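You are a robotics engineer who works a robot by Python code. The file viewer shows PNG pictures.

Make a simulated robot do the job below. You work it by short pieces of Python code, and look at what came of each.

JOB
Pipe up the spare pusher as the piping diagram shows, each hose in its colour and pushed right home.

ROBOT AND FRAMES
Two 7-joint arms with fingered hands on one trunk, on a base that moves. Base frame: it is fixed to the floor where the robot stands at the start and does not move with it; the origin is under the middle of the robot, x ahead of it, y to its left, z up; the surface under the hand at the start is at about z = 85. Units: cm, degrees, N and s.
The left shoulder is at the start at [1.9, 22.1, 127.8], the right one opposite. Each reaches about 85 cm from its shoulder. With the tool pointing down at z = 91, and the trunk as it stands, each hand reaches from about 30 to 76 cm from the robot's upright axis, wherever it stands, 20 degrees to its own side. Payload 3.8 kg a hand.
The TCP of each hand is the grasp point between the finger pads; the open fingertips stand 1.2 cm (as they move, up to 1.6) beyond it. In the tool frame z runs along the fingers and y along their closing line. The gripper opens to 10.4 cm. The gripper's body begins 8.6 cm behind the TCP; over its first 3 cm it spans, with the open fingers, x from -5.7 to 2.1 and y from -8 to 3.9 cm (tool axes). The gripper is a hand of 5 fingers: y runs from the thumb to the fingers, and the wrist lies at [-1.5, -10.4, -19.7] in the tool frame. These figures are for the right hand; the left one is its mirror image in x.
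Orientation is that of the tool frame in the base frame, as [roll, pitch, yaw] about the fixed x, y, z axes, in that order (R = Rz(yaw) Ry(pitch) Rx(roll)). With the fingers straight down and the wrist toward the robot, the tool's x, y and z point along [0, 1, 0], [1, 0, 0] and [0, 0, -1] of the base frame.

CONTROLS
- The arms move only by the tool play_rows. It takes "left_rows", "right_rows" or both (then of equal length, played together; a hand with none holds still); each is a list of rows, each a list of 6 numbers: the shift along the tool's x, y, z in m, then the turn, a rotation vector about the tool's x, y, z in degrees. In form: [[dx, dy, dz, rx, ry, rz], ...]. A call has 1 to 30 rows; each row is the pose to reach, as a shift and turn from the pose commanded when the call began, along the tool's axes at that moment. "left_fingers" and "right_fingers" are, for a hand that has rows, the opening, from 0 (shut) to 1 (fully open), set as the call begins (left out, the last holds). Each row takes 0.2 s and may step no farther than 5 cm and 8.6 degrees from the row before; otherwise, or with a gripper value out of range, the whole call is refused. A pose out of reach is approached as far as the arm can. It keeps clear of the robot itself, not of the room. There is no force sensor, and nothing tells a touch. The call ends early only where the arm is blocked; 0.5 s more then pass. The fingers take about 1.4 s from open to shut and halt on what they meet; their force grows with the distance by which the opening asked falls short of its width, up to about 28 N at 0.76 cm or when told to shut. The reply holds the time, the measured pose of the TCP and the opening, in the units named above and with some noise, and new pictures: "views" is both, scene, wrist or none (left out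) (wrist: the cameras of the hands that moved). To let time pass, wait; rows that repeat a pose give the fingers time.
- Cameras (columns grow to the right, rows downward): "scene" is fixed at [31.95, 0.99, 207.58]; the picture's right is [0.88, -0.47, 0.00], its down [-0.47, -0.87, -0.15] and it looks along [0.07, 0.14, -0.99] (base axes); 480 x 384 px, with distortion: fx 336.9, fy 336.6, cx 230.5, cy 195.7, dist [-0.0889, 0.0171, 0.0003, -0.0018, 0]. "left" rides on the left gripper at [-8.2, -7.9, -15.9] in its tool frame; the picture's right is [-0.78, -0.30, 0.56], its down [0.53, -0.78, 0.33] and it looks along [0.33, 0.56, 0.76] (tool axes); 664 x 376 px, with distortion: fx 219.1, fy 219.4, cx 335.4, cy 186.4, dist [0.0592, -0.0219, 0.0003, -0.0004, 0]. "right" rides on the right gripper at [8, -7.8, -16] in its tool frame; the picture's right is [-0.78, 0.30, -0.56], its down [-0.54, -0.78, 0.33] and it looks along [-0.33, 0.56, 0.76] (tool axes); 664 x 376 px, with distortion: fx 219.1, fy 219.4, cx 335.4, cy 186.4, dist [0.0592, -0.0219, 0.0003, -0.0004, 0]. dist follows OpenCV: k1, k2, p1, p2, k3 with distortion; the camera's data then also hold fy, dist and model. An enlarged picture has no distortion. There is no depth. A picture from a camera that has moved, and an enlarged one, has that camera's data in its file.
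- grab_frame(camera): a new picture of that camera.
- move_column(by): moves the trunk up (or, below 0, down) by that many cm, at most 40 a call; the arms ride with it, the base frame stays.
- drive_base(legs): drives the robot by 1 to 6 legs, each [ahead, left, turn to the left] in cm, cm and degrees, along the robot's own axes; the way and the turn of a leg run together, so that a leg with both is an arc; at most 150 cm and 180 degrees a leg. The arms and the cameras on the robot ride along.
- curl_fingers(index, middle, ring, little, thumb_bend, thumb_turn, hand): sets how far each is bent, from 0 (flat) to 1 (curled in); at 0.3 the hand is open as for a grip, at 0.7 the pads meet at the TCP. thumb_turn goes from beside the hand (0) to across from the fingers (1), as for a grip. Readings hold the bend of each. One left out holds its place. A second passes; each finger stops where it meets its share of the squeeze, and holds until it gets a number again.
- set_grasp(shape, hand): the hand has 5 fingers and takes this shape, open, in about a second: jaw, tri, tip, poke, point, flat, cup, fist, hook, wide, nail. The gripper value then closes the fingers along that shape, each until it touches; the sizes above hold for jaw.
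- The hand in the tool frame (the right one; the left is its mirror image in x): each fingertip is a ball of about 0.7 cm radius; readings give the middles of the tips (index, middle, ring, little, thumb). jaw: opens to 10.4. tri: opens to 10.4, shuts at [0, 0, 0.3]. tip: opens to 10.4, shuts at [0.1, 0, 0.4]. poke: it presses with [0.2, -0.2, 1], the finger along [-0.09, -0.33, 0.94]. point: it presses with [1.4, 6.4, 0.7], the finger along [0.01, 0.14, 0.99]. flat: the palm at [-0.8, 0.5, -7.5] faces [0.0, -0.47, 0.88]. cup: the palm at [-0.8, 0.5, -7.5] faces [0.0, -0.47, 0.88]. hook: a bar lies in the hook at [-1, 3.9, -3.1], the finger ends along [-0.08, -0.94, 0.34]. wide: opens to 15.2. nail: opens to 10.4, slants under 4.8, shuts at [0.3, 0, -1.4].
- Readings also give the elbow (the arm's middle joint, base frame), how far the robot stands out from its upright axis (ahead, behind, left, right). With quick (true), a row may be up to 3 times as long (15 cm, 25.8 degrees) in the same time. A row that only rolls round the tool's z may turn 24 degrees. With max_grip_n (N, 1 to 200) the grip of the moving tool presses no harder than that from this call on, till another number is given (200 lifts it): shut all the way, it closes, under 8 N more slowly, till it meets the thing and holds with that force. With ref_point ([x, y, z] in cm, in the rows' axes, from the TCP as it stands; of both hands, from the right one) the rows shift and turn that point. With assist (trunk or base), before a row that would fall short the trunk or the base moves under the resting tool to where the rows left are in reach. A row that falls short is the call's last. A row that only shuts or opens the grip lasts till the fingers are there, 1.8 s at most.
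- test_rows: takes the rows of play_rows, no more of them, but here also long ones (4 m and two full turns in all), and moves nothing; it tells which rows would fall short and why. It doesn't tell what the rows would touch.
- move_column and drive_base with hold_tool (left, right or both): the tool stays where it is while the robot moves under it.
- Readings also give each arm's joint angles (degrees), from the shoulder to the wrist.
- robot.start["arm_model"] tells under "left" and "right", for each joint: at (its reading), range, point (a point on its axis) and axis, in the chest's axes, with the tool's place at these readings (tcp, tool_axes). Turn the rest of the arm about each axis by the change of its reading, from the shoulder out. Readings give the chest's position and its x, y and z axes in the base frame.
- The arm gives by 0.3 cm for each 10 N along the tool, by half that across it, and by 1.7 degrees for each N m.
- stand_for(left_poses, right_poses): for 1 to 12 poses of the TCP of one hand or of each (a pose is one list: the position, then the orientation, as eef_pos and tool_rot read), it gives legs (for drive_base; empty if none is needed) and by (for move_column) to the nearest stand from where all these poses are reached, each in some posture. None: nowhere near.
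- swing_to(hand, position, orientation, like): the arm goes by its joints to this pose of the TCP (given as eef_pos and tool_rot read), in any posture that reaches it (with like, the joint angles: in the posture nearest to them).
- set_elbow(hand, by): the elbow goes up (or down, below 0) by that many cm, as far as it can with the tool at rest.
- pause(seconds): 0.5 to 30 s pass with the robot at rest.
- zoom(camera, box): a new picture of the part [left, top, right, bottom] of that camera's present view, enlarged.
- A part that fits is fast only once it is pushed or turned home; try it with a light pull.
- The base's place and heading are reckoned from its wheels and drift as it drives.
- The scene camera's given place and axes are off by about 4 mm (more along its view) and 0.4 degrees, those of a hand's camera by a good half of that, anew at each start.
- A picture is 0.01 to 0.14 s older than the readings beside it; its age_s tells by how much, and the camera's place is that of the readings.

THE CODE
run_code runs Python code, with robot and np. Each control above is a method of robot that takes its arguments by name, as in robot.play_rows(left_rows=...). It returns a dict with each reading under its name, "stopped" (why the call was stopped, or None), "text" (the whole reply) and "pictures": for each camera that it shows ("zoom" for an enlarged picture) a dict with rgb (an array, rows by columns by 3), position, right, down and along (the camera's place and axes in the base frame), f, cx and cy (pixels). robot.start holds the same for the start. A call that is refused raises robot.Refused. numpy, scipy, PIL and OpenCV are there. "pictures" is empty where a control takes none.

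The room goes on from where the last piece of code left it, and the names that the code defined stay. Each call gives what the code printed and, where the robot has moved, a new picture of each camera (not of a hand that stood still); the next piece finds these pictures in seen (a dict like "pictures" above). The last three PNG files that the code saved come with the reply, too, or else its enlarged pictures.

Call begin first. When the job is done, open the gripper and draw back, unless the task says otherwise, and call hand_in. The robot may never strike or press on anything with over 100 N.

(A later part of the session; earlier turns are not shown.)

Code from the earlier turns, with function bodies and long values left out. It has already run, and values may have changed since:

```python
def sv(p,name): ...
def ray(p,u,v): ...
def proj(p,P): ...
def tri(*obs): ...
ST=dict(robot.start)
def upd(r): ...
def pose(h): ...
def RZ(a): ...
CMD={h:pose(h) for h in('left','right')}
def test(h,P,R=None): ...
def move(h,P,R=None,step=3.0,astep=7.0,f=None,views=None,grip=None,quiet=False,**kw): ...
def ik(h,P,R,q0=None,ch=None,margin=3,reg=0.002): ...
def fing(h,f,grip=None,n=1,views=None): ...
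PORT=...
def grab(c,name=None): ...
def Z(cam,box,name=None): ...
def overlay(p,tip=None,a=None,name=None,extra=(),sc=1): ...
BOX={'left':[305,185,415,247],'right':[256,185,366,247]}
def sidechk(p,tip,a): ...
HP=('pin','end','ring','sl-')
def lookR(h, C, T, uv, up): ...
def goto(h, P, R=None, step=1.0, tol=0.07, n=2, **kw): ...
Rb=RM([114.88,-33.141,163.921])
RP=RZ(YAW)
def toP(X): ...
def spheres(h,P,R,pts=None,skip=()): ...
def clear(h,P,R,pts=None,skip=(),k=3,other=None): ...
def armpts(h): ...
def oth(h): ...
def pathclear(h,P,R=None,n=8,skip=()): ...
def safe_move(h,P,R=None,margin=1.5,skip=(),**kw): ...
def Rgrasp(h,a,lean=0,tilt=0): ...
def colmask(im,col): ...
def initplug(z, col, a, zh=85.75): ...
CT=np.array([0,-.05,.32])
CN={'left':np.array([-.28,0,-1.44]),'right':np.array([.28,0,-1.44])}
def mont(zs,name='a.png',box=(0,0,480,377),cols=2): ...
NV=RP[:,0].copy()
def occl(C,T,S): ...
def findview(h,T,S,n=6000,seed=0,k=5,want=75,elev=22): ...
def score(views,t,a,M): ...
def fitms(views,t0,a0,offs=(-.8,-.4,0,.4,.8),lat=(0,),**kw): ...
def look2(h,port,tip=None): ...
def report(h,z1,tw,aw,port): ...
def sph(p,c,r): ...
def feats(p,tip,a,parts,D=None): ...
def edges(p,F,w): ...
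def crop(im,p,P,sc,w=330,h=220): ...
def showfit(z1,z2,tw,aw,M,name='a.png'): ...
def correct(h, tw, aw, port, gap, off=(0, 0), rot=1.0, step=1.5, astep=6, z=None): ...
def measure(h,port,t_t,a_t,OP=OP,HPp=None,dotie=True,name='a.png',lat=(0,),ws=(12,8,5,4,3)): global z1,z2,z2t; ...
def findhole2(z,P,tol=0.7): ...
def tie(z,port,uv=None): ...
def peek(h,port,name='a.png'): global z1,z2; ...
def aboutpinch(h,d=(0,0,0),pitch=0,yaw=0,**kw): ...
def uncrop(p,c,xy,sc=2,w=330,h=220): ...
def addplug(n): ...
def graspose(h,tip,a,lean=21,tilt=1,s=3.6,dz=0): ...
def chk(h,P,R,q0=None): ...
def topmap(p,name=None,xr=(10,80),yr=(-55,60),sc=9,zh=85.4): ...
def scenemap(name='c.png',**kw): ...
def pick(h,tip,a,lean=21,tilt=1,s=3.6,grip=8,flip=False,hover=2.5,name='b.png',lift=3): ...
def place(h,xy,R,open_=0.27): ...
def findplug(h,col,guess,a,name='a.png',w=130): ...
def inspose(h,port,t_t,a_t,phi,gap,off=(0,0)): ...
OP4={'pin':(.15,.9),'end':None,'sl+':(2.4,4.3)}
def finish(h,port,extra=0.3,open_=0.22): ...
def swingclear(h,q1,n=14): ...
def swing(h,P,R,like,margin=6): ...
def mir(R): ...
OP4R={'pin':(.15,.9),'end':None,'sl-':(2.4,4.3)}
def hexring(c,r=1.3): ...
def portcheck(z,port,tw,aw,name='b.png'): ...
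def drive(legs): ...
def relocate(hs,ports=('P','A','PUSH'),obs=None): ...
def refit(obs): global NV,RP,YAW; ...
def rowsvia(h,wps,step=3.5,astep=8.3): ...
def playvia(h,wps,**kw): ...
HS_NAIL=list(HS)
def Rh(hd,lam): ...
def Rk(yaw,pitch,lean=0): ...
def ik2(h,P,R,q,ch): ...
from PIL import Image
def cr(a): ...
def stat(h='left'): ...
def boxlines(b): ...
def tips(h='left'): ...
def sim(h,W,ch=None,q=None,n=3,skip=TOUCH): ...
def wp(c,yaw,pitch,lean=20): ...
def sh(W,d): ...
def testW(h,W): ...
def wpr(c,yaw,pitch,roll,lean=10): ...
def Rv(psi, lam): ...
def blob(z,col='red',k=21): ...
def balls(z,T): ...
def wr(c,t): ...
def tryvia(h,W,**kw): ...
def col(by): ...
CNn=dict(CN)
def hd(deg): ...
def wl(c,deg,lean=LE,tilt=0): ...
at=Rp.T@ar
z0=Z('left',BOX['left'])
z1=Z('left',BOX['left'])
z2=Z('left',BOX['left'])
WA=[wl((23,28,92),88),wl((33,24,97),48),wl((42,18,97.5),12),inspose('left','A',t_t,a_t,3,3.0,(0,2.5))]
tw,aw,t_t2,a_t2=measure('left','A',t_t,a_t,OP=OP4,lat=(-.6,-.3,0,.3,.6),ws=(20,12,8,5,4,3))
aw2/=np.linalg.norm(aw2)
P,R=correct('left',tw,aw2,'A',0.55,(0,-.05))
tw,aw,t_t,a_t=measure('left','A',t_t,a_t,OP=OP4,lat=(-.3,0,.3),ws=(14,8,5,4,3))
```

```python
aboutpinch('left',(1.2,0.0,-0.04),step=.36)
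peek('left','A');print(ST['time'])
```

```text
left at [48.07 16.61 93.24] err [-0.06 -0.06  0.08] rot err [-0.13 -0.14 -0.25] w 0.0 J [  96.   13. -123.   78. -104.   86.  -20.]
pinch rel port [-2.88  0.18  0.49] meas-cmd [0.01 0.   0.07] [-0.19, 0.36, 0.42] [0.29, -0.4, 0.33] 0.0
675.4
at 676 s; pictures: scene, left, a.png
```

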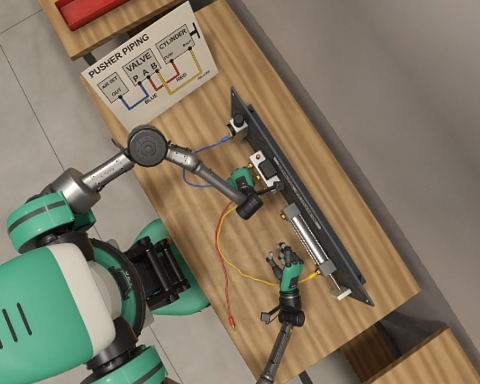

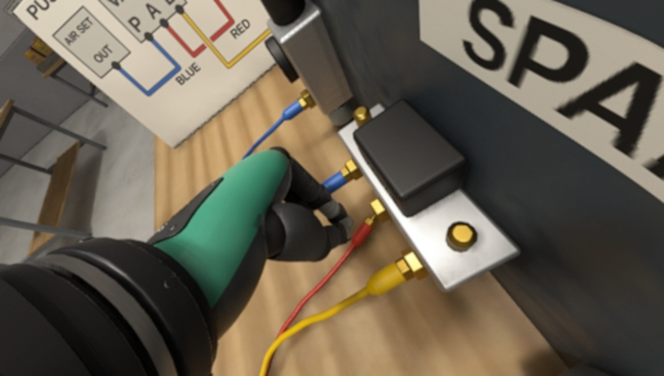

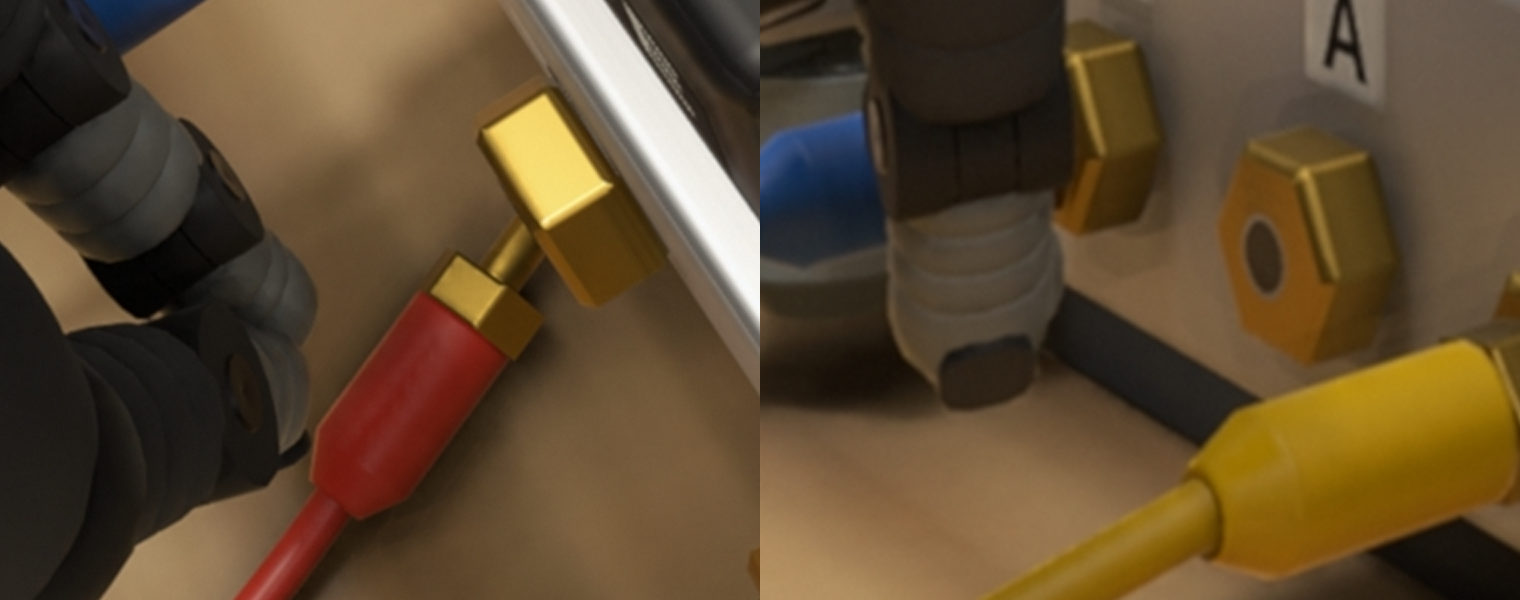

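```python
aboutpinch('left',(-4,0,5),step=1.5)
fing('left',0.22,grip=200);upd(robot.curl_fingers(hand='left',middle=1.0,ring=1.0,little=1.0))
fl=grab('left');sv(Z('left',[230,170,470,376]),'a.png')
fr=grab('right');sv(Z('right',[20,220,340,376]),'b.png');scenemap('c.png')
```

```text
left at [44.07 16.47 98.04] err [-0.07  0.04 -0.12] rot err [-0.13 -0.14 -0.25] w 0.0 J [ 103.   18. -120.   93. -101.   92.  -14.]
left w 2.12 bend [0.6, 0.93, 0.95, 0.96, 0.62, 1.0] tips [[-0.03, 1.9, 0.4], [0.88, -0.32, -4.74], [2.54, -0.72, -5.49], [3.57, -0.89, -6.23], [0.03, -2.02, 0.38]]
at 681 s; pictures: scene, left, a.png, b.png, c.png
```

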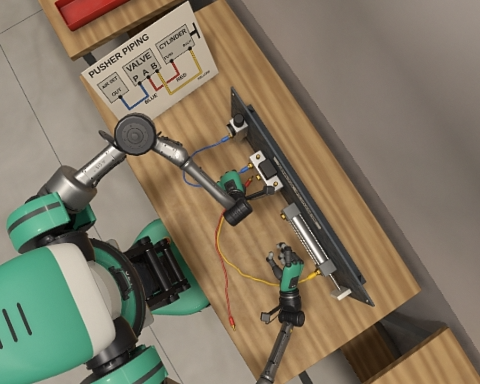

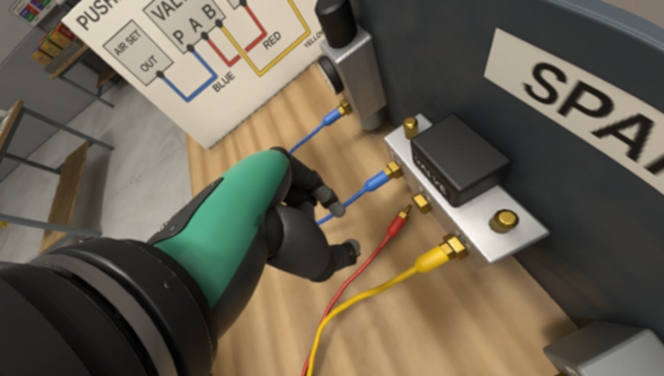

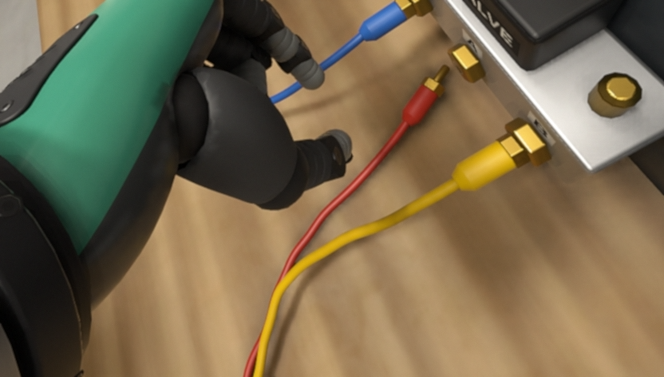

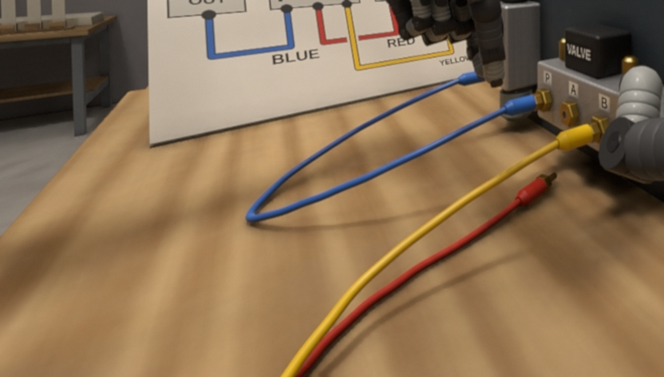

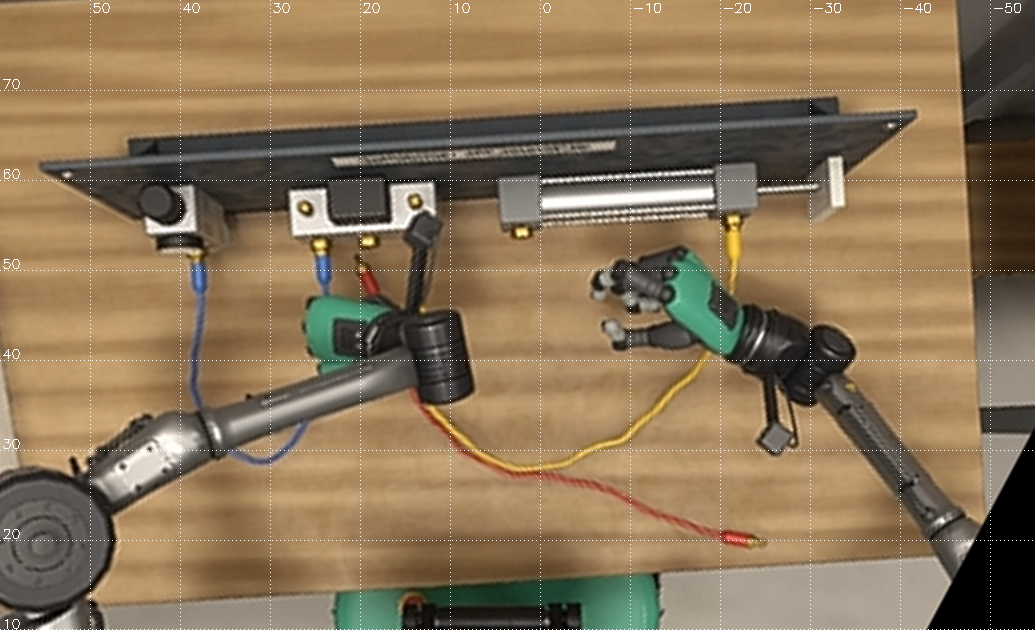

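```python
upd(robot.set_grasp(shape='nail',hand='left'));HS=HS_NAIL;CN['left']=CNn['left'].copy()
fing('left',0.245,grip=200);upd(robot.curl_fingers(hand='left',middle=1.0,ring=1.0,little=1.0))
RL=RZ(7)@mir(Rb)
print(safe_move('left',[38,22,108],None,margin=3))
for P in([38,28,110],[42,25,102]):
    q,e,pts=ik('left',P,RL,[70,55,-95,90,27,53,75]);print(q.round(),round(e,2),pts[3].round(),clear('left',P,RL,pts,k=3),swingclear('left',q))
print(test('left',[38,28,110],RL)[:300],pathclear('left',[38,28,110],RL))
```

```text
left w 2.56 bend [0.72, 0.93, 0.95, 0.96, 0.5, 1.0] tips [[-0.19, 1.87, -1.42], [0.92, -0.36, -4.68], [2.53, -0.75, -5.6], [3.62, -0.75, -6.25], [-0.21, -2.06, -1.49]]
left at [ 37.77  21.97 107.82] err [-0.23 -0.03 -0.18] rot err [-0.03 -0.14 -0.13] w 2.59 J [ 117.   35. -117.  116.  -96.  100.  -13.]
True
[ 67.  83. -97. 101.  31.  55.  75.] 0.0 [  3.  56. 125.] [(10.7, 'litP', 'knob'), (12.2, 'litP', 'gauge'), (12.2, 'litP', 'airset')] (10.7, 'litP', 'knob', np.float64(1.0))
[ 60.  67. -97.  85.  35.  58.  68.] 0.0 [  9.  53. 120.] [(4.5, 'litP', 'gauge'), (5.0, 'litM', 'airset'), (5.2, 'litM', 'knob')] (4.5, 'litP', 'gauge', np.float64(1.0))
left hand would fall short: row 6, 7, 8, 9, 10, 11, 12, 13, 14, 15, 16 (row 6: joint 4 at its end (1 is at the shoulder); short by 0.4 cm and 6.0 degrees; another posture of the arm reaches the last pose; with assist the robot looks for a place from which the rows are in reach)
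left fingertips at th ((10.7, 'litP', 'knob', np.float64(1.0)), array([ 109.,   79., -144.,  101., -140.,  -59., -111.]))
at 687 s; pictures: scene, left
```

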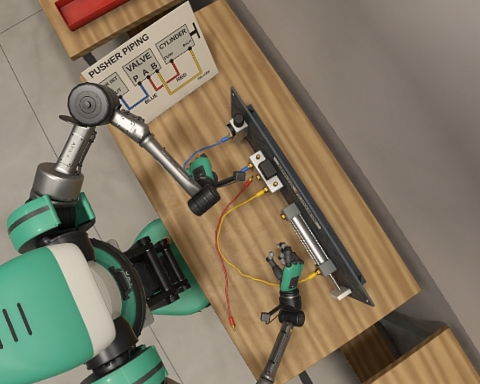

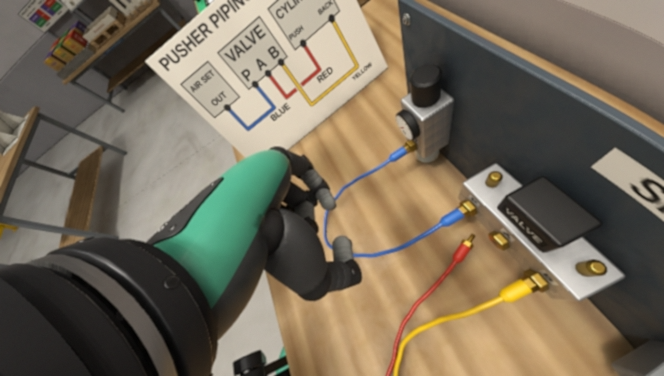

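```python
ok=swing('left',[38,28,110],RL,[67,83,-97,101,31,55,75])
if ok: safe_move('left',[41.5,25.5,102],RL,margin=3);stat()
tf=np.array([19.3,-25.5,85.75]);af=hd(-100)
Rq=Rgrasp('right',af,22,1);G=tf-3.8*af;Pq=np.array([G[0]+1.2,G[1],90.5])-Rq@CN['right']
for P in(Pq,Pq+[6,0,12]):
    q,e,pts=ik('right',P,Rq,[82,40,-118,100,-75,90,68]);print(q.round(),round(e,2),pts[3].round(),swingclear('right',q))
```

```text
swing [ 67.  83. -97. 101.  31.  55.  75.] 0.0 (10.7, 'litP', 'knob', np.float64(1.0))
left [ 38.04  28.03 110.1 ] [72.3, 83.5, -101.6, 102.0, 31.3, 54.3, 75.6]
left at [ 41.48  25.46 102.09] err [-0.02 -0.04  0.09] rot err [ 0.3  -0.02  0.05] w 2.61 J [  64.   68. -102.   87.   36.   59.   67.]
left elbow [8.74, 53.83, 120.79] J [  64.   68. -102.   87.   36.   59.   67.] chest [-7.5, 5.56, 127.79] [(4.8, 'litP', 'gauge'), (5.4, 'litP', 'airset'), (5.7, 'litM', 'knob')]
[  86.   50. -119.  105.  -76.   93.   69.] 0.0 [ 17. -38. 124.] (4.6, 'thI', 'table', np.float64(0.93))
[  98.   50. -112.  102.  -66.  108.   68.] 0.0 [ 17. -37. 129.] (8.5, 'flange', 'plugBACK', np.float64(0.0))
at 691 s; pictures: scene, left
```

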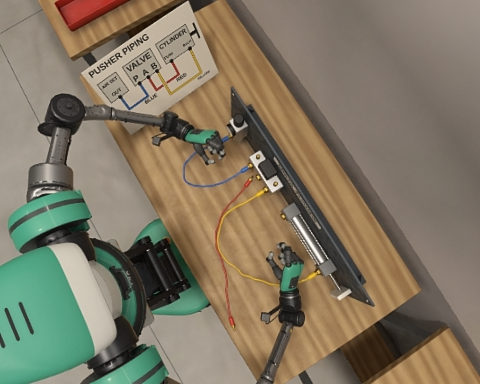

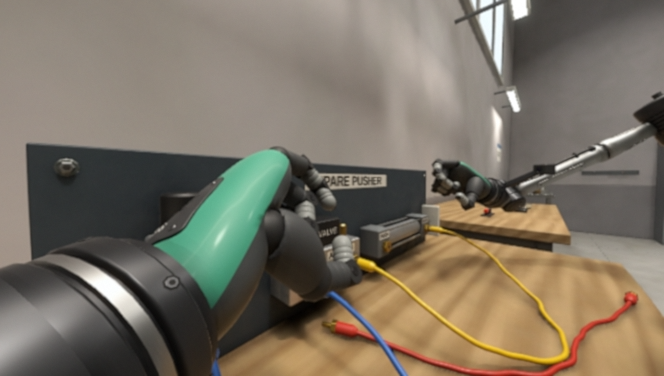

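```python
safe_move('right',[39,-9,110],None,margin=3)
ok=swing('right',Pq+[6,0,12],Rq,[98,50,-112,102,-66,108,68])
fing('right',0.245,grip=200);upd(robot.curl_fingers(hand='right',middle=1.0,ring=1.0,little=1.0))
at=Rgrasp('right',[1,0,0],22,0).T@np.array([1,0,0.]);tt=CN['right']+3.8*at
P,R=inspose('right','PUSH',tt,at,15,3,(0,1.5))
if ok and safe_move('right',P+[-2,0,4],R,margin=2) and safe_move('right',P,R,margin=1.5):
    stat('right')
    z1,z2=look2('right','PUSH');print(findhole2(z1,PORT['PUSH']),findhole2(z2,PORT['PUSH']),proj(z1,PORT['PUSH']),proj(z2,PORT['PUSH']))
    Image.fromarray(np.hstack([overlay(z,extra=[hexring(PORT['PUSH'])]) for z in(z1,z2)])).save('a.png')
```

```text
right at [ 38.81  -8.82 109.82] err [-0.19  0.18 -0.18] rot err [-0.06 -0.13 -0.01] w 3.15 J [ 66.  72. -93. 101.  27.  49.  78.]
swing [  98.   50. -112.  102.  -66.  108.   68.] 0.0 (15.0, 'litM', 'panel', np.float64(0.0))
right [ 27.07 -22.11 101.05] [98.2, 50.3, -113.2, 101.6, -65.5, 107.6, 67.3]
right w 2.49 bend [0.71, 0.93, 0.95, 0.96, 0.5, 1.0] tips [[0.18, 1.93, -1.42], [-0.77, -0.4, -4.7], [-2.44, -0.71, -5.51], [-3.6, -0.85, -6.13], [0.19, -1.96, -1.5]]
right at [43.62  0.69 96.64] err [0.11 0.09 0.06] rot err [-0.01  0.21  0.08] w 2.51 J [  99.   17. -117.   97. -109.   84.    0.]
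right at [45.5   0.69 92.5 ] err [-0.01  0.09 -0.08] rot err [-0.01  0.21  0.08] w 2.51 J [  94.   14. -119.   89. -112.   80.   -2.]
right elbow [25.26, -21.55, 127.59] J [  94.   14. -119.   89. -112.   80.   -2.] chest [-7.41, 5.81, 127.96] [(5.9, 'idxD', 'fPUSH'), (6.3, 'thI', 'plugB'), (6.4, 'idxP', 'cyl')]
(array([333.99, 198.56]), np.float32(0.21996787)) (array([347.81, 189.63]), np.float32(0.31181613)) [327.71 189.88] [339.66 193.59]
at 701 s; pictures: scene, right, a.png
```

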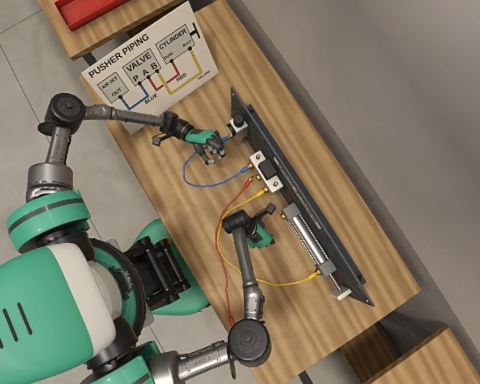

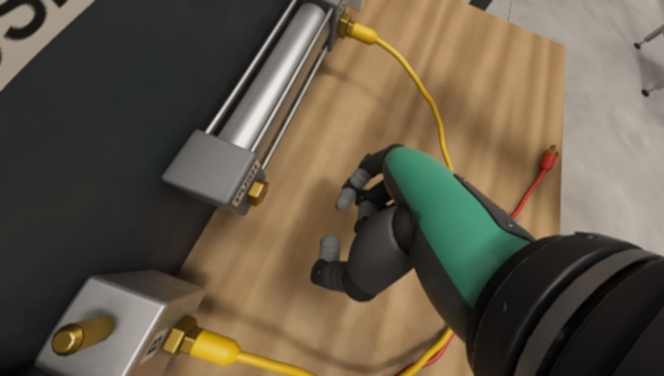

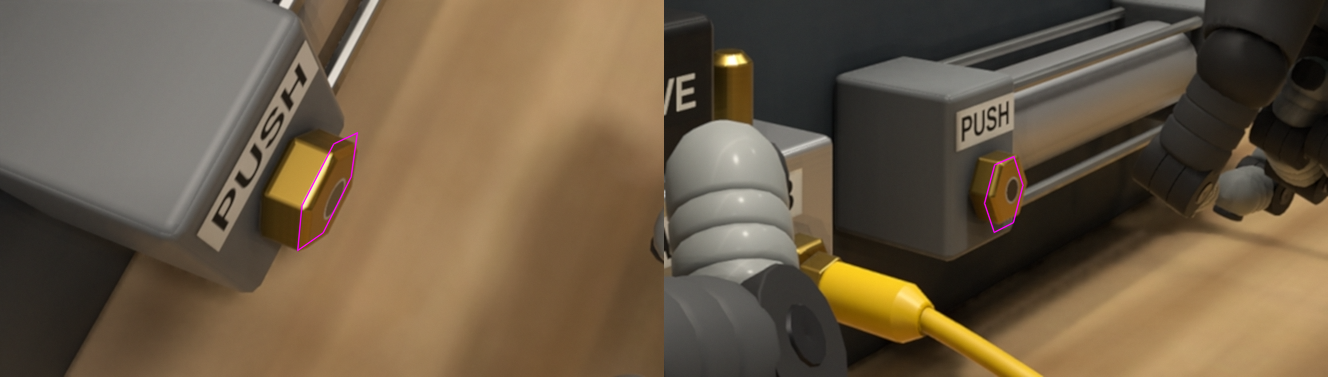

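```python
X,e=tri((z1,334,198.6),(z2,347.8,189.6));o,d=ray(z1,334,198.6);X=o+d*((X-o)@d);print(X-PORT['PUSH'],e)
PORT['PUSH']=X
aboutpinch('right',(-3,0,6),step=2,quiet=True)
print(safe_move('right',Pq+[3,0,6],Rq,margin=2),safe_move('right',Pq,Rq,margin=2))
tf,af=findplug('right','red',G,af,name='b.png')
```

```text
[-0.26  0.14  0.25] [0.06 0.06]
right at [ 24.21 -22.03  95.22] err [ 0.12 -0.    0.16] rot err [-0.21 -0.04  0.03] w 2.51 J [  93.   51. -117.  105.  -70.  100.   68.]
right at [ 21.24 -21.93  88.94] err [ 0.15  0.1  -0.12] rot err [-0.21 -0.04 -0.07] w 2.51 J [  86.   50. -120.  105.  -76.   92.   69.]
True True
plug tip [ 18.96 -26.04  85.75] a [-0.19 -0.98  0.  ] heading -101 score 40
at 707 s; pictures: scene, right, b.png
```

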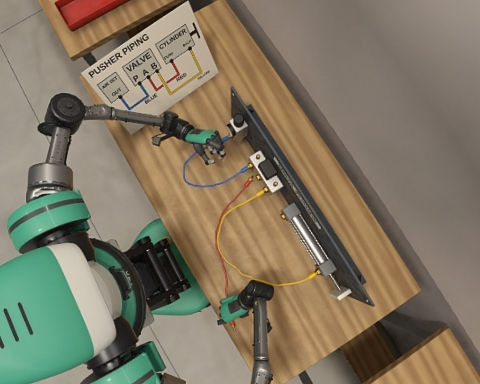

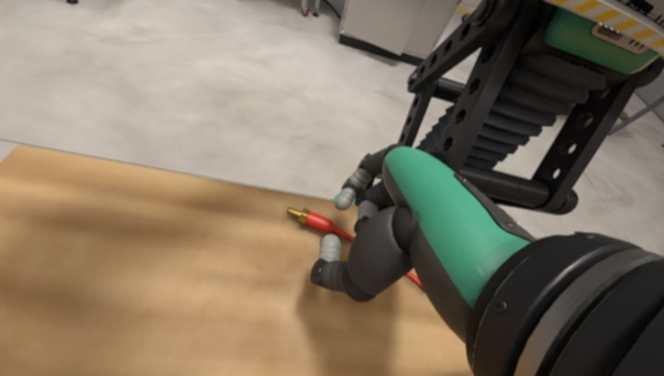

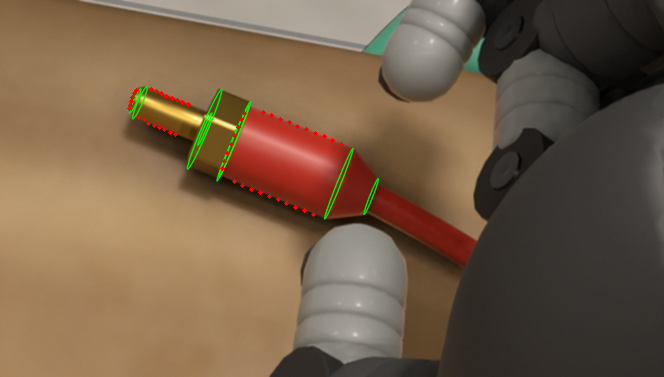

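```python
def wq(c,deg,lean=22,tilt=0):
    R=Rgrasp('right',hd(deg),lean,tilt);return (np.array(c,float)-R@CN['right'],R)
WP1=[wq((22,-32,91),-92),wq((24,-45,92),-88)]
WP2=[wq((34,-40,96),-68),wq((43,-25,100),-35),wq((44,-8,99),-5,22,-10),inspose('right','PUSH',tt,at,15,3,(0,1.0))]
testW('right',[graspose('right',tf,af,22,1,3.8)]+WP1+WP2);sim('right',[graspose('right',tf,af,22,1,3.8)]+WP1+WP2)
```

```text
7 every row is in reach
[ 20. -22.  86.] [  81.   49. -122.  102.  -79.   87.   68.] 0.0 elb [ 17. -37. 122.] (0.8, 'litP', 'table')
[ 22. -32.  91.] [  91.   62. -124.  105.  -86.   96.   52.] 0.0 elb [ 12. -41. 126.] (2.6, 'litP', 'table')
[ 24. -45.  92.] [  95.   71. -127.   94.  -96.   98.   28.] 0.0 elb [  8. -44. 127.] (6.4, 'litP', 'table')
[ 34. -40.  96.] [  98.   57. -124.   90.  -99.  101.   17.] 0.0 elb [ 14. -40. 128.] (8.4, 'litP', 'table')
[ 43. -25. 100.] [ 101.   38. -121.   92. -104.  102.    5.] 0.0 elb [ 21. -33. 130.] (9.2, 'thM', 'plugBACK')
[44. -8. 99.] [  99.   26. -117.  100. -111.   90.   -0.] 0.0 elb [ 24. -27. 130.] (7.8, 'idxP', 'plugBACK')
[45.  0. 94.] [  92.   15. -116.   90. -114.   82.   -2.] 0.0 elb [ 25. -22. 126.] (6.7, 'idxP', 'cyl')
at 707 s; pictures: scene
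```

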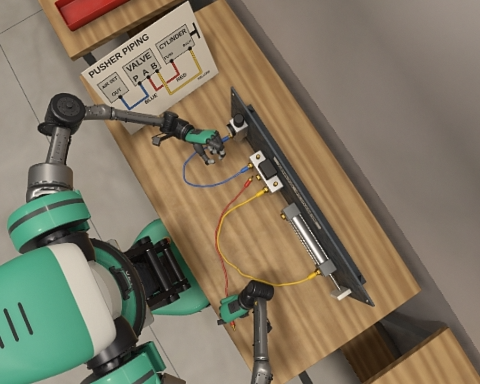

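```python
WP1=[wq((22.5,-32,90),-92),wq((25,-43,91),-86)]
t_t,a_t=pick('right',tf,af,lean=22,s=3.8,grip=17)
if ST['right_gripper_width']>.6:
    playvia('right',WP1,step=2.8);s1=grab('scene')
    WP2[-1]=inspose('right','PUSH',t_t,a_t,15,2.6,(0,.3))
    playvia('right',WP2,step=3.2);s2=grab('scene')
    tw,aw,t_t,a_t=measure('right','PUSH',t_t,a_t,OP=OP4R,lat=(-.6,-.3,0,.3,.6),ws=(20,12,8,5,4,3));print(ST['time'])
    mont([s1,s2],'c.png',box=(100,60,420,384))
```

```text
right at [ 19.47 -22.6   85.26] err [-0.12 -0.02  0.1 ] cmd off [-0.16 -0.    0.09]
right at [ 19.45 -22.39  84.57] err [0.02 0.19 0.15] rot err [-0.11 -0.05  0.26] w 2.51 J [  82.   49. -123.  102.  -79.   86.   68.]
right w 0.81 bend [0.74, 0.98, 1.0, 1.0, 0.5, 1.0] tips [[0.32, 1.09, -1.29], [-0.81, -0.44, -5.58], [-2.36, -0.73, -6.3], [-3.55, -0.84, -6.82], [0.23, -1.3, -1.61]]
right at [ 19.35 -22.51  87.29] err [-0.08  0.07 -0.13] rot err [-0.11 -0.05  0.26] w 0.87 J [  85.   52. -122.  106.  -78.   89.   70.]
[0.29, 1.13, -1.32] [0.27, -1.23, -1.59] 0.87
right [ 0.07 -0.12  0.26] [  95.   68. -127.   94.  -95.   97.   30.]
right [-0.11  0.1   0.06] [  93.   15. -117.   89. -113.   81.   -2.]
tie PUSH [3.55 1.05] 0.31458488
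fit tip [49.16  0.63 93.46] a [1.   0.01 0.05] score 54 of 72
rel port (u,v,z) [-2.62  0.03  0.74] yaw -2.7 pitch 3.0 | in tool tip [ 3.97 -0.06 -0.36] a [0.95 0.03 0.32] lean 18.4 pinch off [ 0.05 -0.18 -0.13] s 3.84
[0.26, 1.03, -1.44] [0.27, -1.23, -1.59] 0.88
720.5
at 721 s; pictures: scene, right, b.png, a.png, c.png
```

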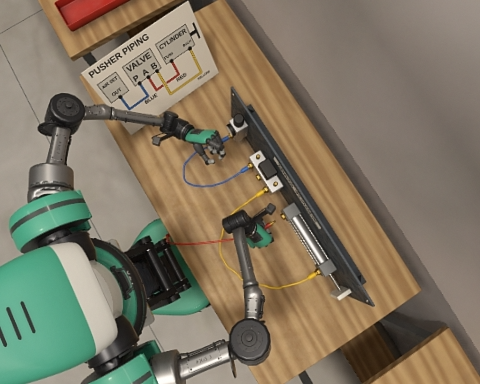

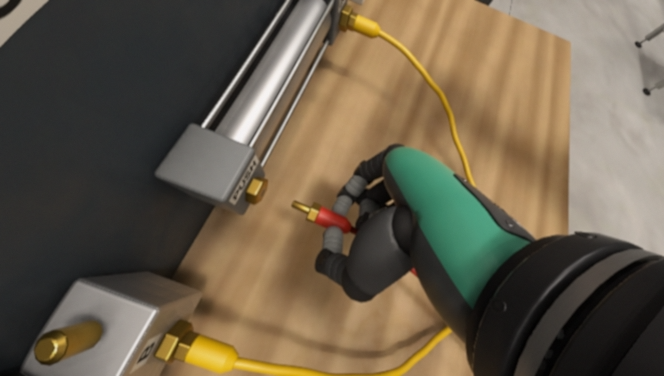

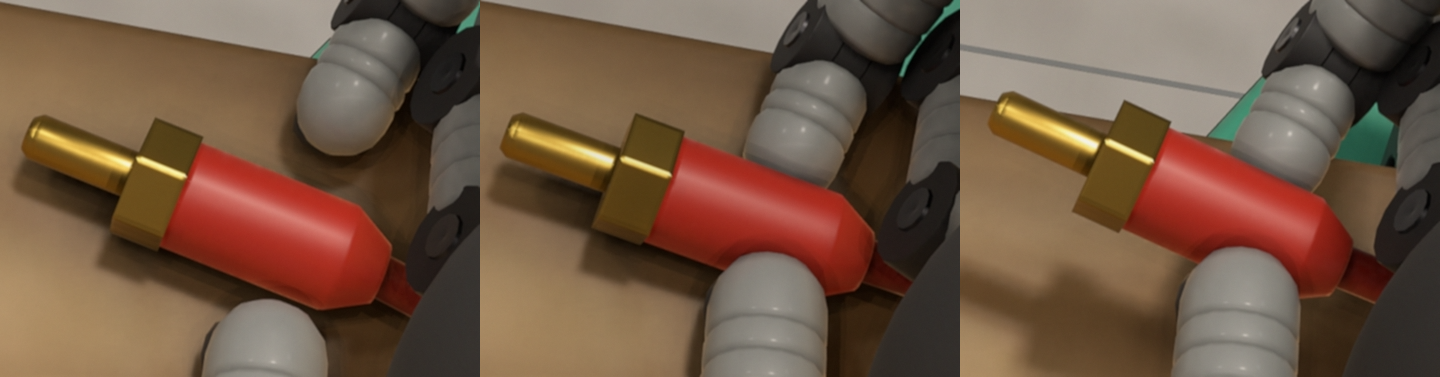

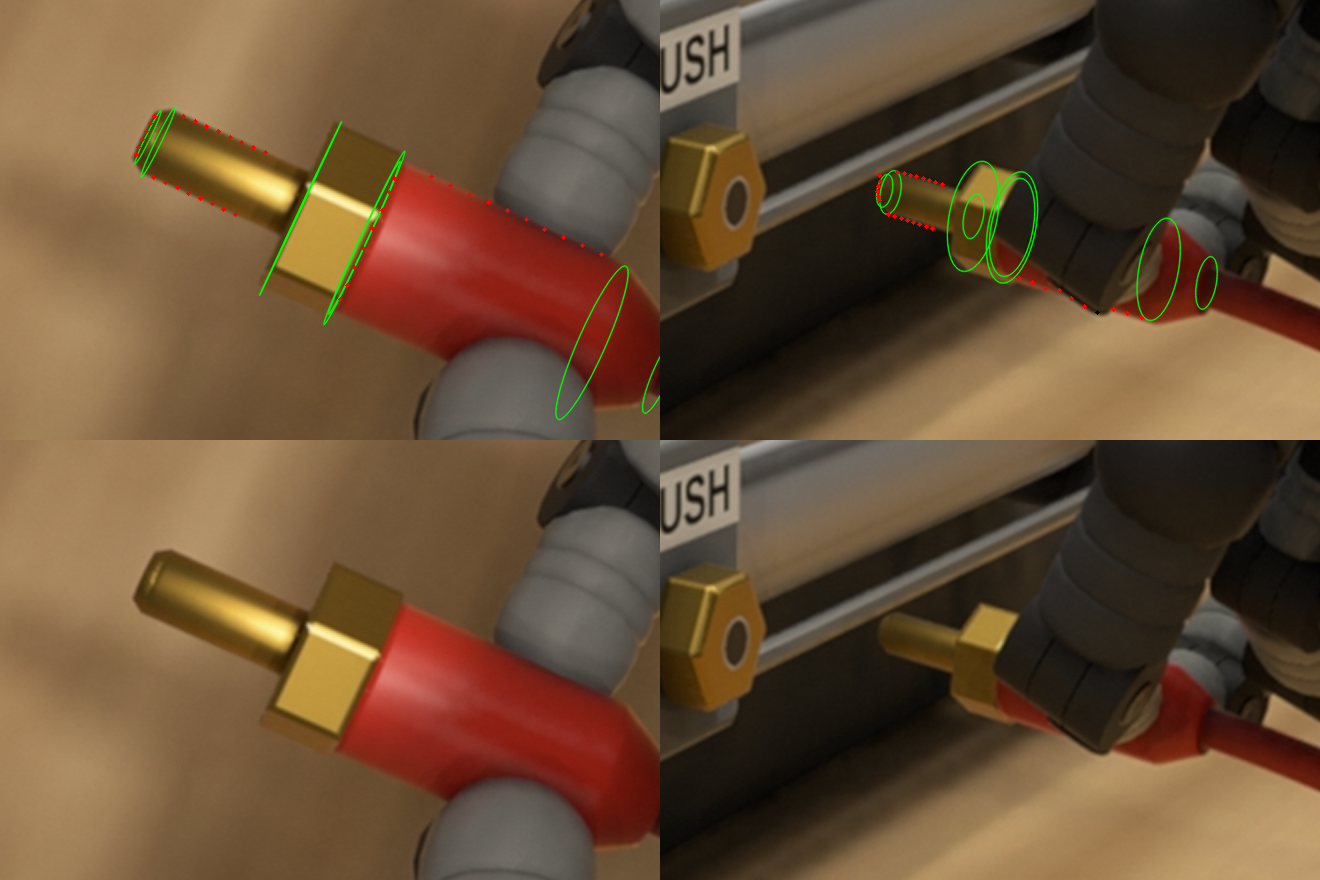

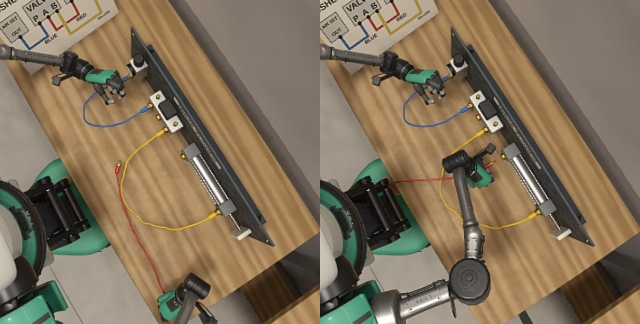

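```python
def rel(port,tw,aw):
    d=(tw-PORT[port])@RP;a=aw@RP;return d,np.degrees(np.arctan2(a[1],a[0])),np.degrees(np.arcsin(a[2]))
def autoalign(h,port,t_t,a_t,OPx,first=True):
    if first:
        tw,aw,t_t,a_t=measure(h,port,t_t,a_t,OP=OPx,lat=(-.3,0,.3),ws=(16,10,6,4,3))
        P,R=correct(h,tw,aw,port,0.5,(0,-.03));move(h,P,R,step=1.2,astep=5,quiet=True)
    for i in range(3):
        tw,aw,t_t,a_t=measure(h,port,t_t,a_t,OP=OPx,lat=(-.2,0,.2),ws=(12,8,5,4,3));d,yw,pt=rel(port,tw,aw)
        if abs(d[1])<.16 and abs(d[2])<.2 and abs(yw)<3.5 and abs(pt)<4.5: return True,d,tw,aw,t_t,a_t
        P,R=correct(h,tw,aw,port,0.5,(0,-.03));move(h,P,R,step=1.2,astep=5,quiet=True)
    return False,d,tw,aw,t_t,a_t
ok,d,tw,aw,t_t,a_t=autoalign('right','PUSH',t_t,a_t,OP4R)
if ok:
    zc=z1;aboutpinch('right',(-d[0]+.6,-d[1],-d[2]-.03),step=.36)
    portcheck(zc,'PUSH',tw,aw);peek('right','PUSH','c.png')
print(ok,ST['time'])
```

```text
tie PUSH [3.37 0.87] 0.3062692
fit tip [49.18  0.64 93.48] a [1.   0.01 0.05] score 53 of 72
rel port (u,v,z) [-2.6   0.04  0.77] yaw -2.6 pitch 3.1 | in tool tip [ 3.98 -0.08 -0.37] a [0.95 0.03 0.31] lean 18.3 pinch off [ 0.05 -0.18 -0.14] s 3.84
[0.26, 1.03, -1.44] [0.27, -1.23, -1.59] 0.88
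tie PUSH [3.29 0.89] 0.3153546
fit tip [51.28  0.66 92.72] a [1.   0.07 0.03] score 57 of 72
rel port (u,v,z) [-0.51 -0.07  0.  ] yaw 0.7 pitch 1.6 | in tool tip [ 4.01 -0.13 -0.44] a [0.96 0.01 0.29] lean 17.0 pinch off [ 0.04 -0.18 -0.13] s 3.85
[0.26, 1.03, -1.44] [0.27, -1.23, -1.59] 0.88
right at [48.69  0.78 91.09] err [-0.06  0.06  0.13] rot err [ 0.05  0.03 -0.05] w 0.84 J [  91.   12. -116.   79. -111.   78.  -13.]
pinch rel port [-3.22 -0.05 -0.18] meas-cmd [-0.01  0.19  0.17] [0.36, 1.1, -1.43] [0.22, -1.31, -1.58] 0.84
True 725.0
at 725 s; pictures: scene, right, a.png, b.png, c.png
```

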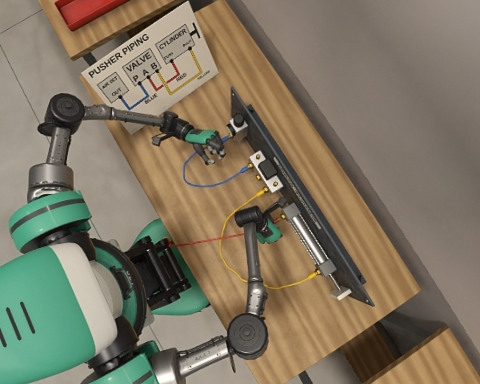

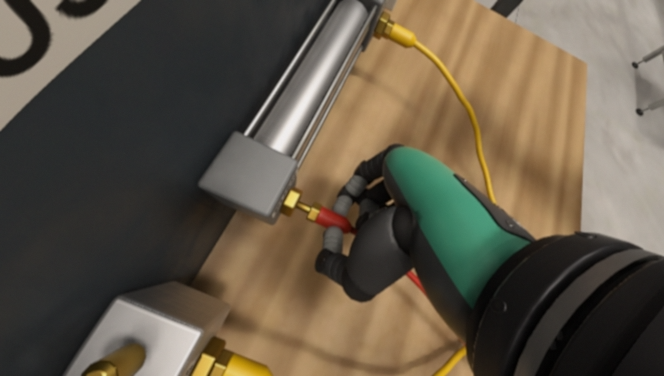

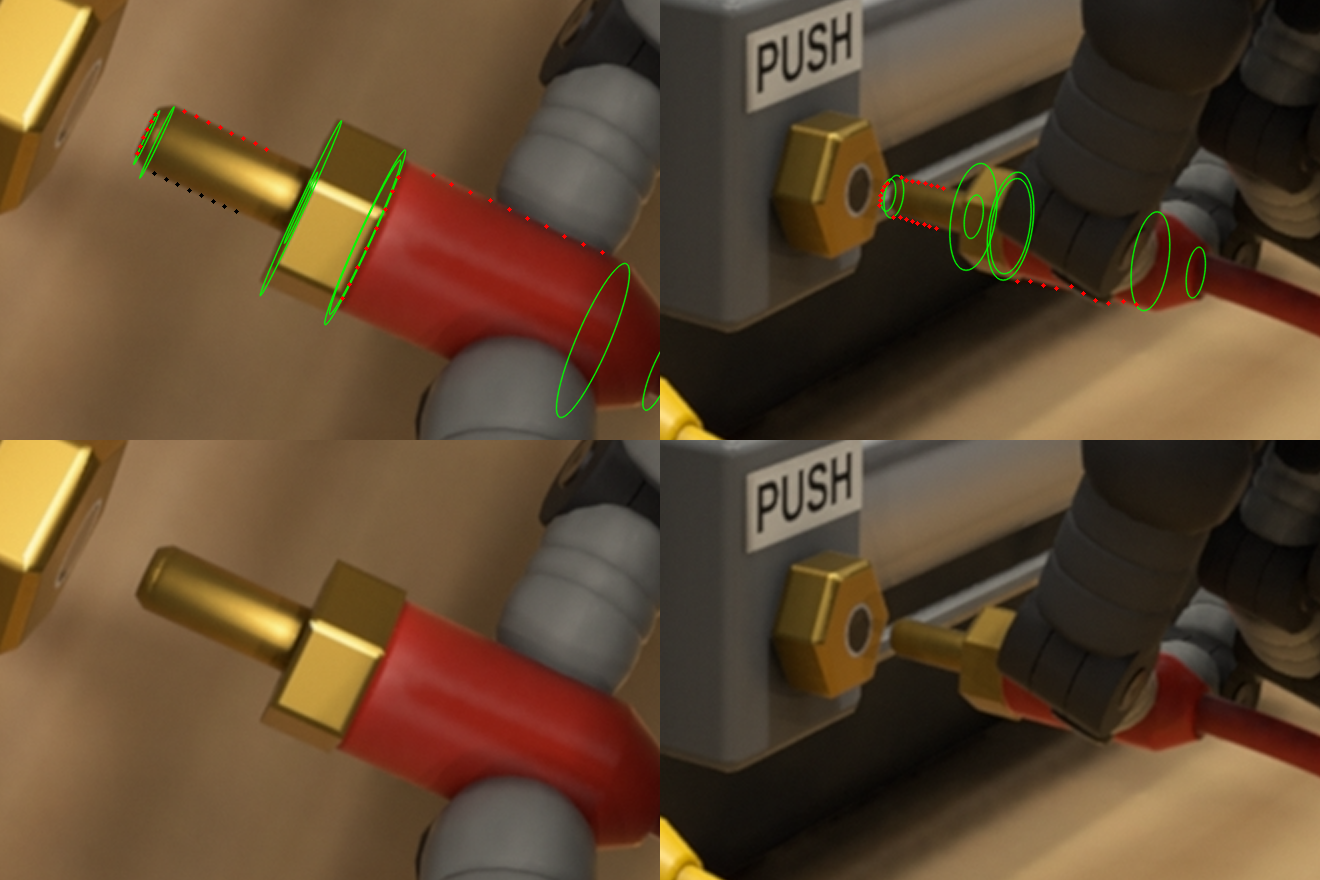

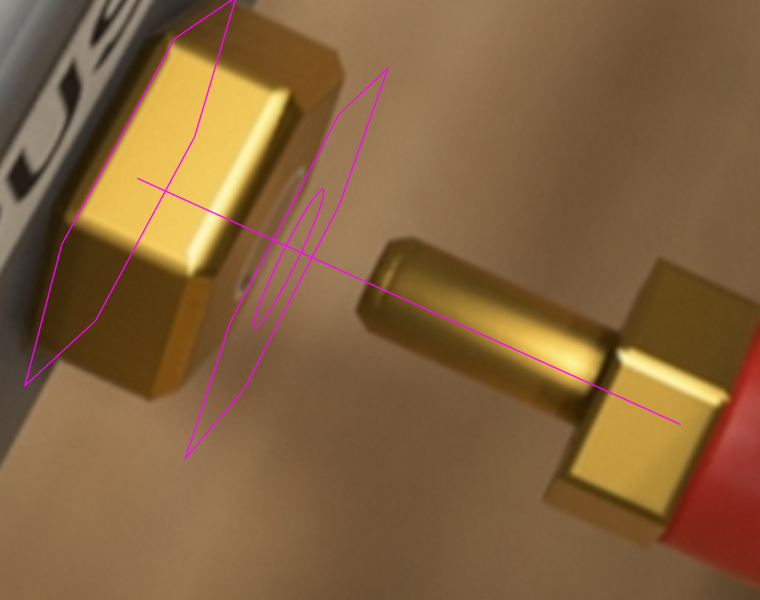

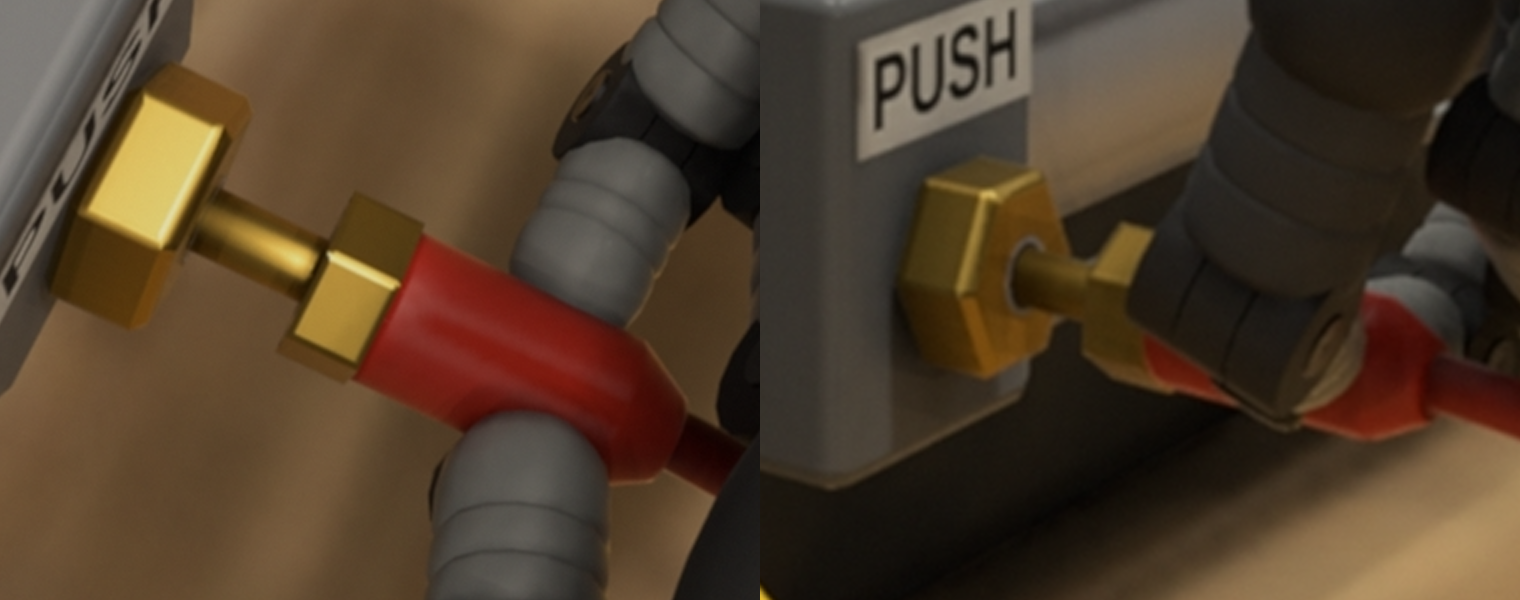

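```python
fing('right',0,grip=200)
aboutpinch('right',(0.4,0,.1),step=.4)
aboutpinch('right',(1.0,0,.03),step=.35)
peek('right','PUSH');print(ST['time'])
```

```text
right w 0.89 bend [0.75, 1.0, 1.0, 1.0, 0.5, 1.0] tips [[0.27, 0.99, -1.4], [-0.8, -0.23, -5.84], [-2.53, -0.43, -6.53], [-3.72, -0.55, -7.07], [0.22, -1.31, -1.58]]
right at [48.89  0.64 90.99] err [-0.26 -0.1  -0.07] rot err [ 0.05 -0.07  0.05] w 0.88 J [  91.   12. -116.   79. -110.   78.  -13.]
right at [49.52  0.66 90.94] err [-0.63 -0.14 -0.15] rot err [ 0.05 -0.07 -0.05] w 0.9 J [  91.   12. -116.   76. -110.   78.  -15.]
pinch rel port [-2.38 -0.3  -0.32] meas-cmd [-0.57 -0.07 -0.09] [0.27, 0.99, -1.4] [0.1, -1.31, -1.53] 0.9
727.4
at 727 s; pictures: scene, right, a.png
```

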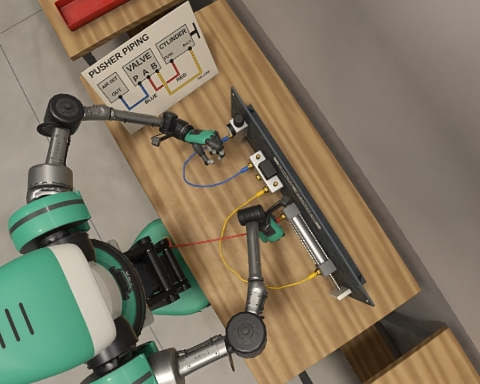

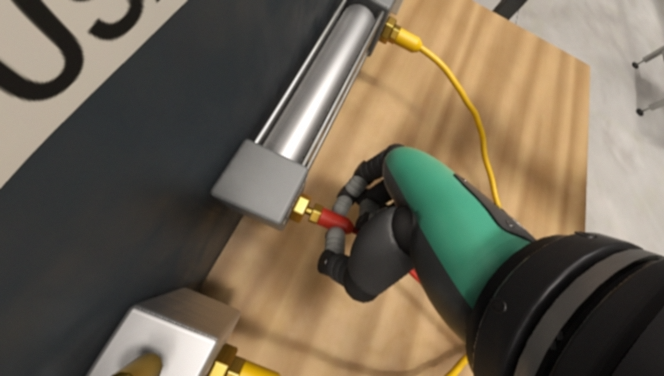

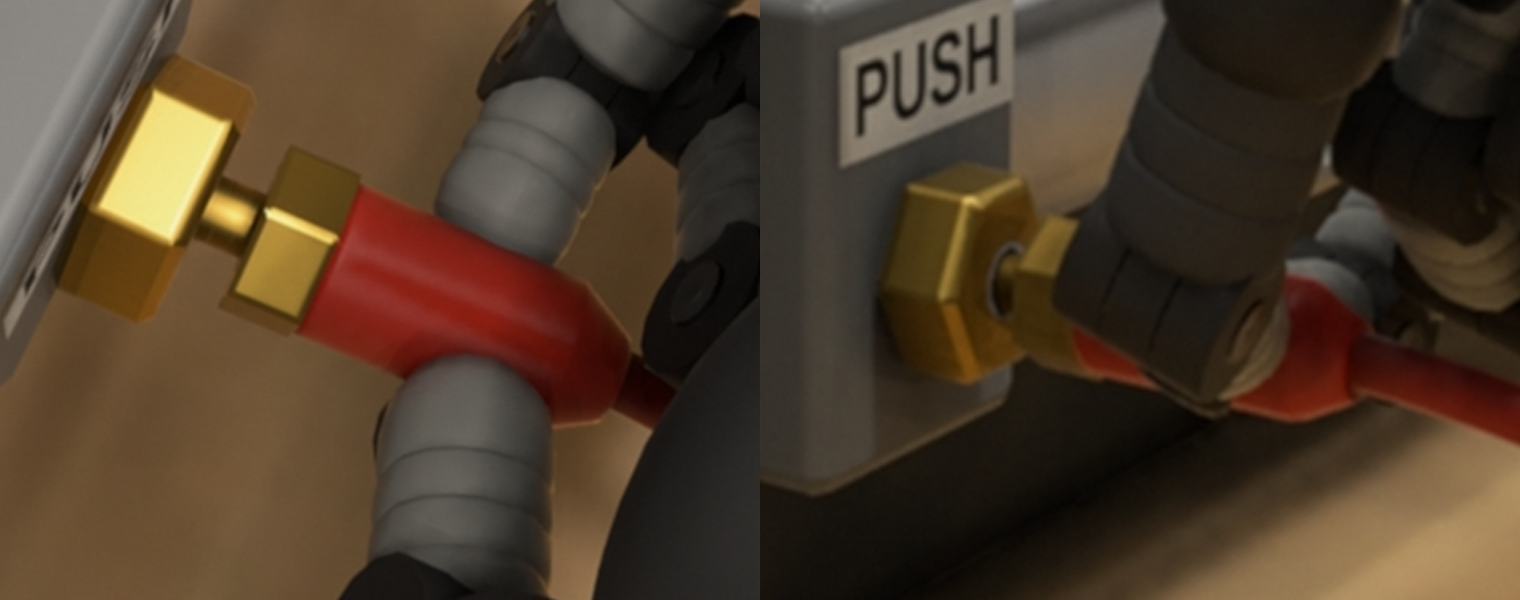

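```python
aboutpinch('right',(0.8,0.08,.12),step=.3)
peek('right','PUSH');print(ST['time'])
```

```text
right at [49.94  0.74 91.29] err [-1.   -0.19  0.08] rot err [ 0.05 -0.07 -0.25] w 0.81 J [  90.   11. -116.   74. -110.   78.  -16.]
pinch rel port [-1.9  -0.15 -0.14] meas-cmd [-0.88  0.01 -0.04] [0.23, 1.12, -1.44] [0.11, -1.22, -1.54] 0.81
728.4
at 728 s; pictures: scene, right, a.png
```

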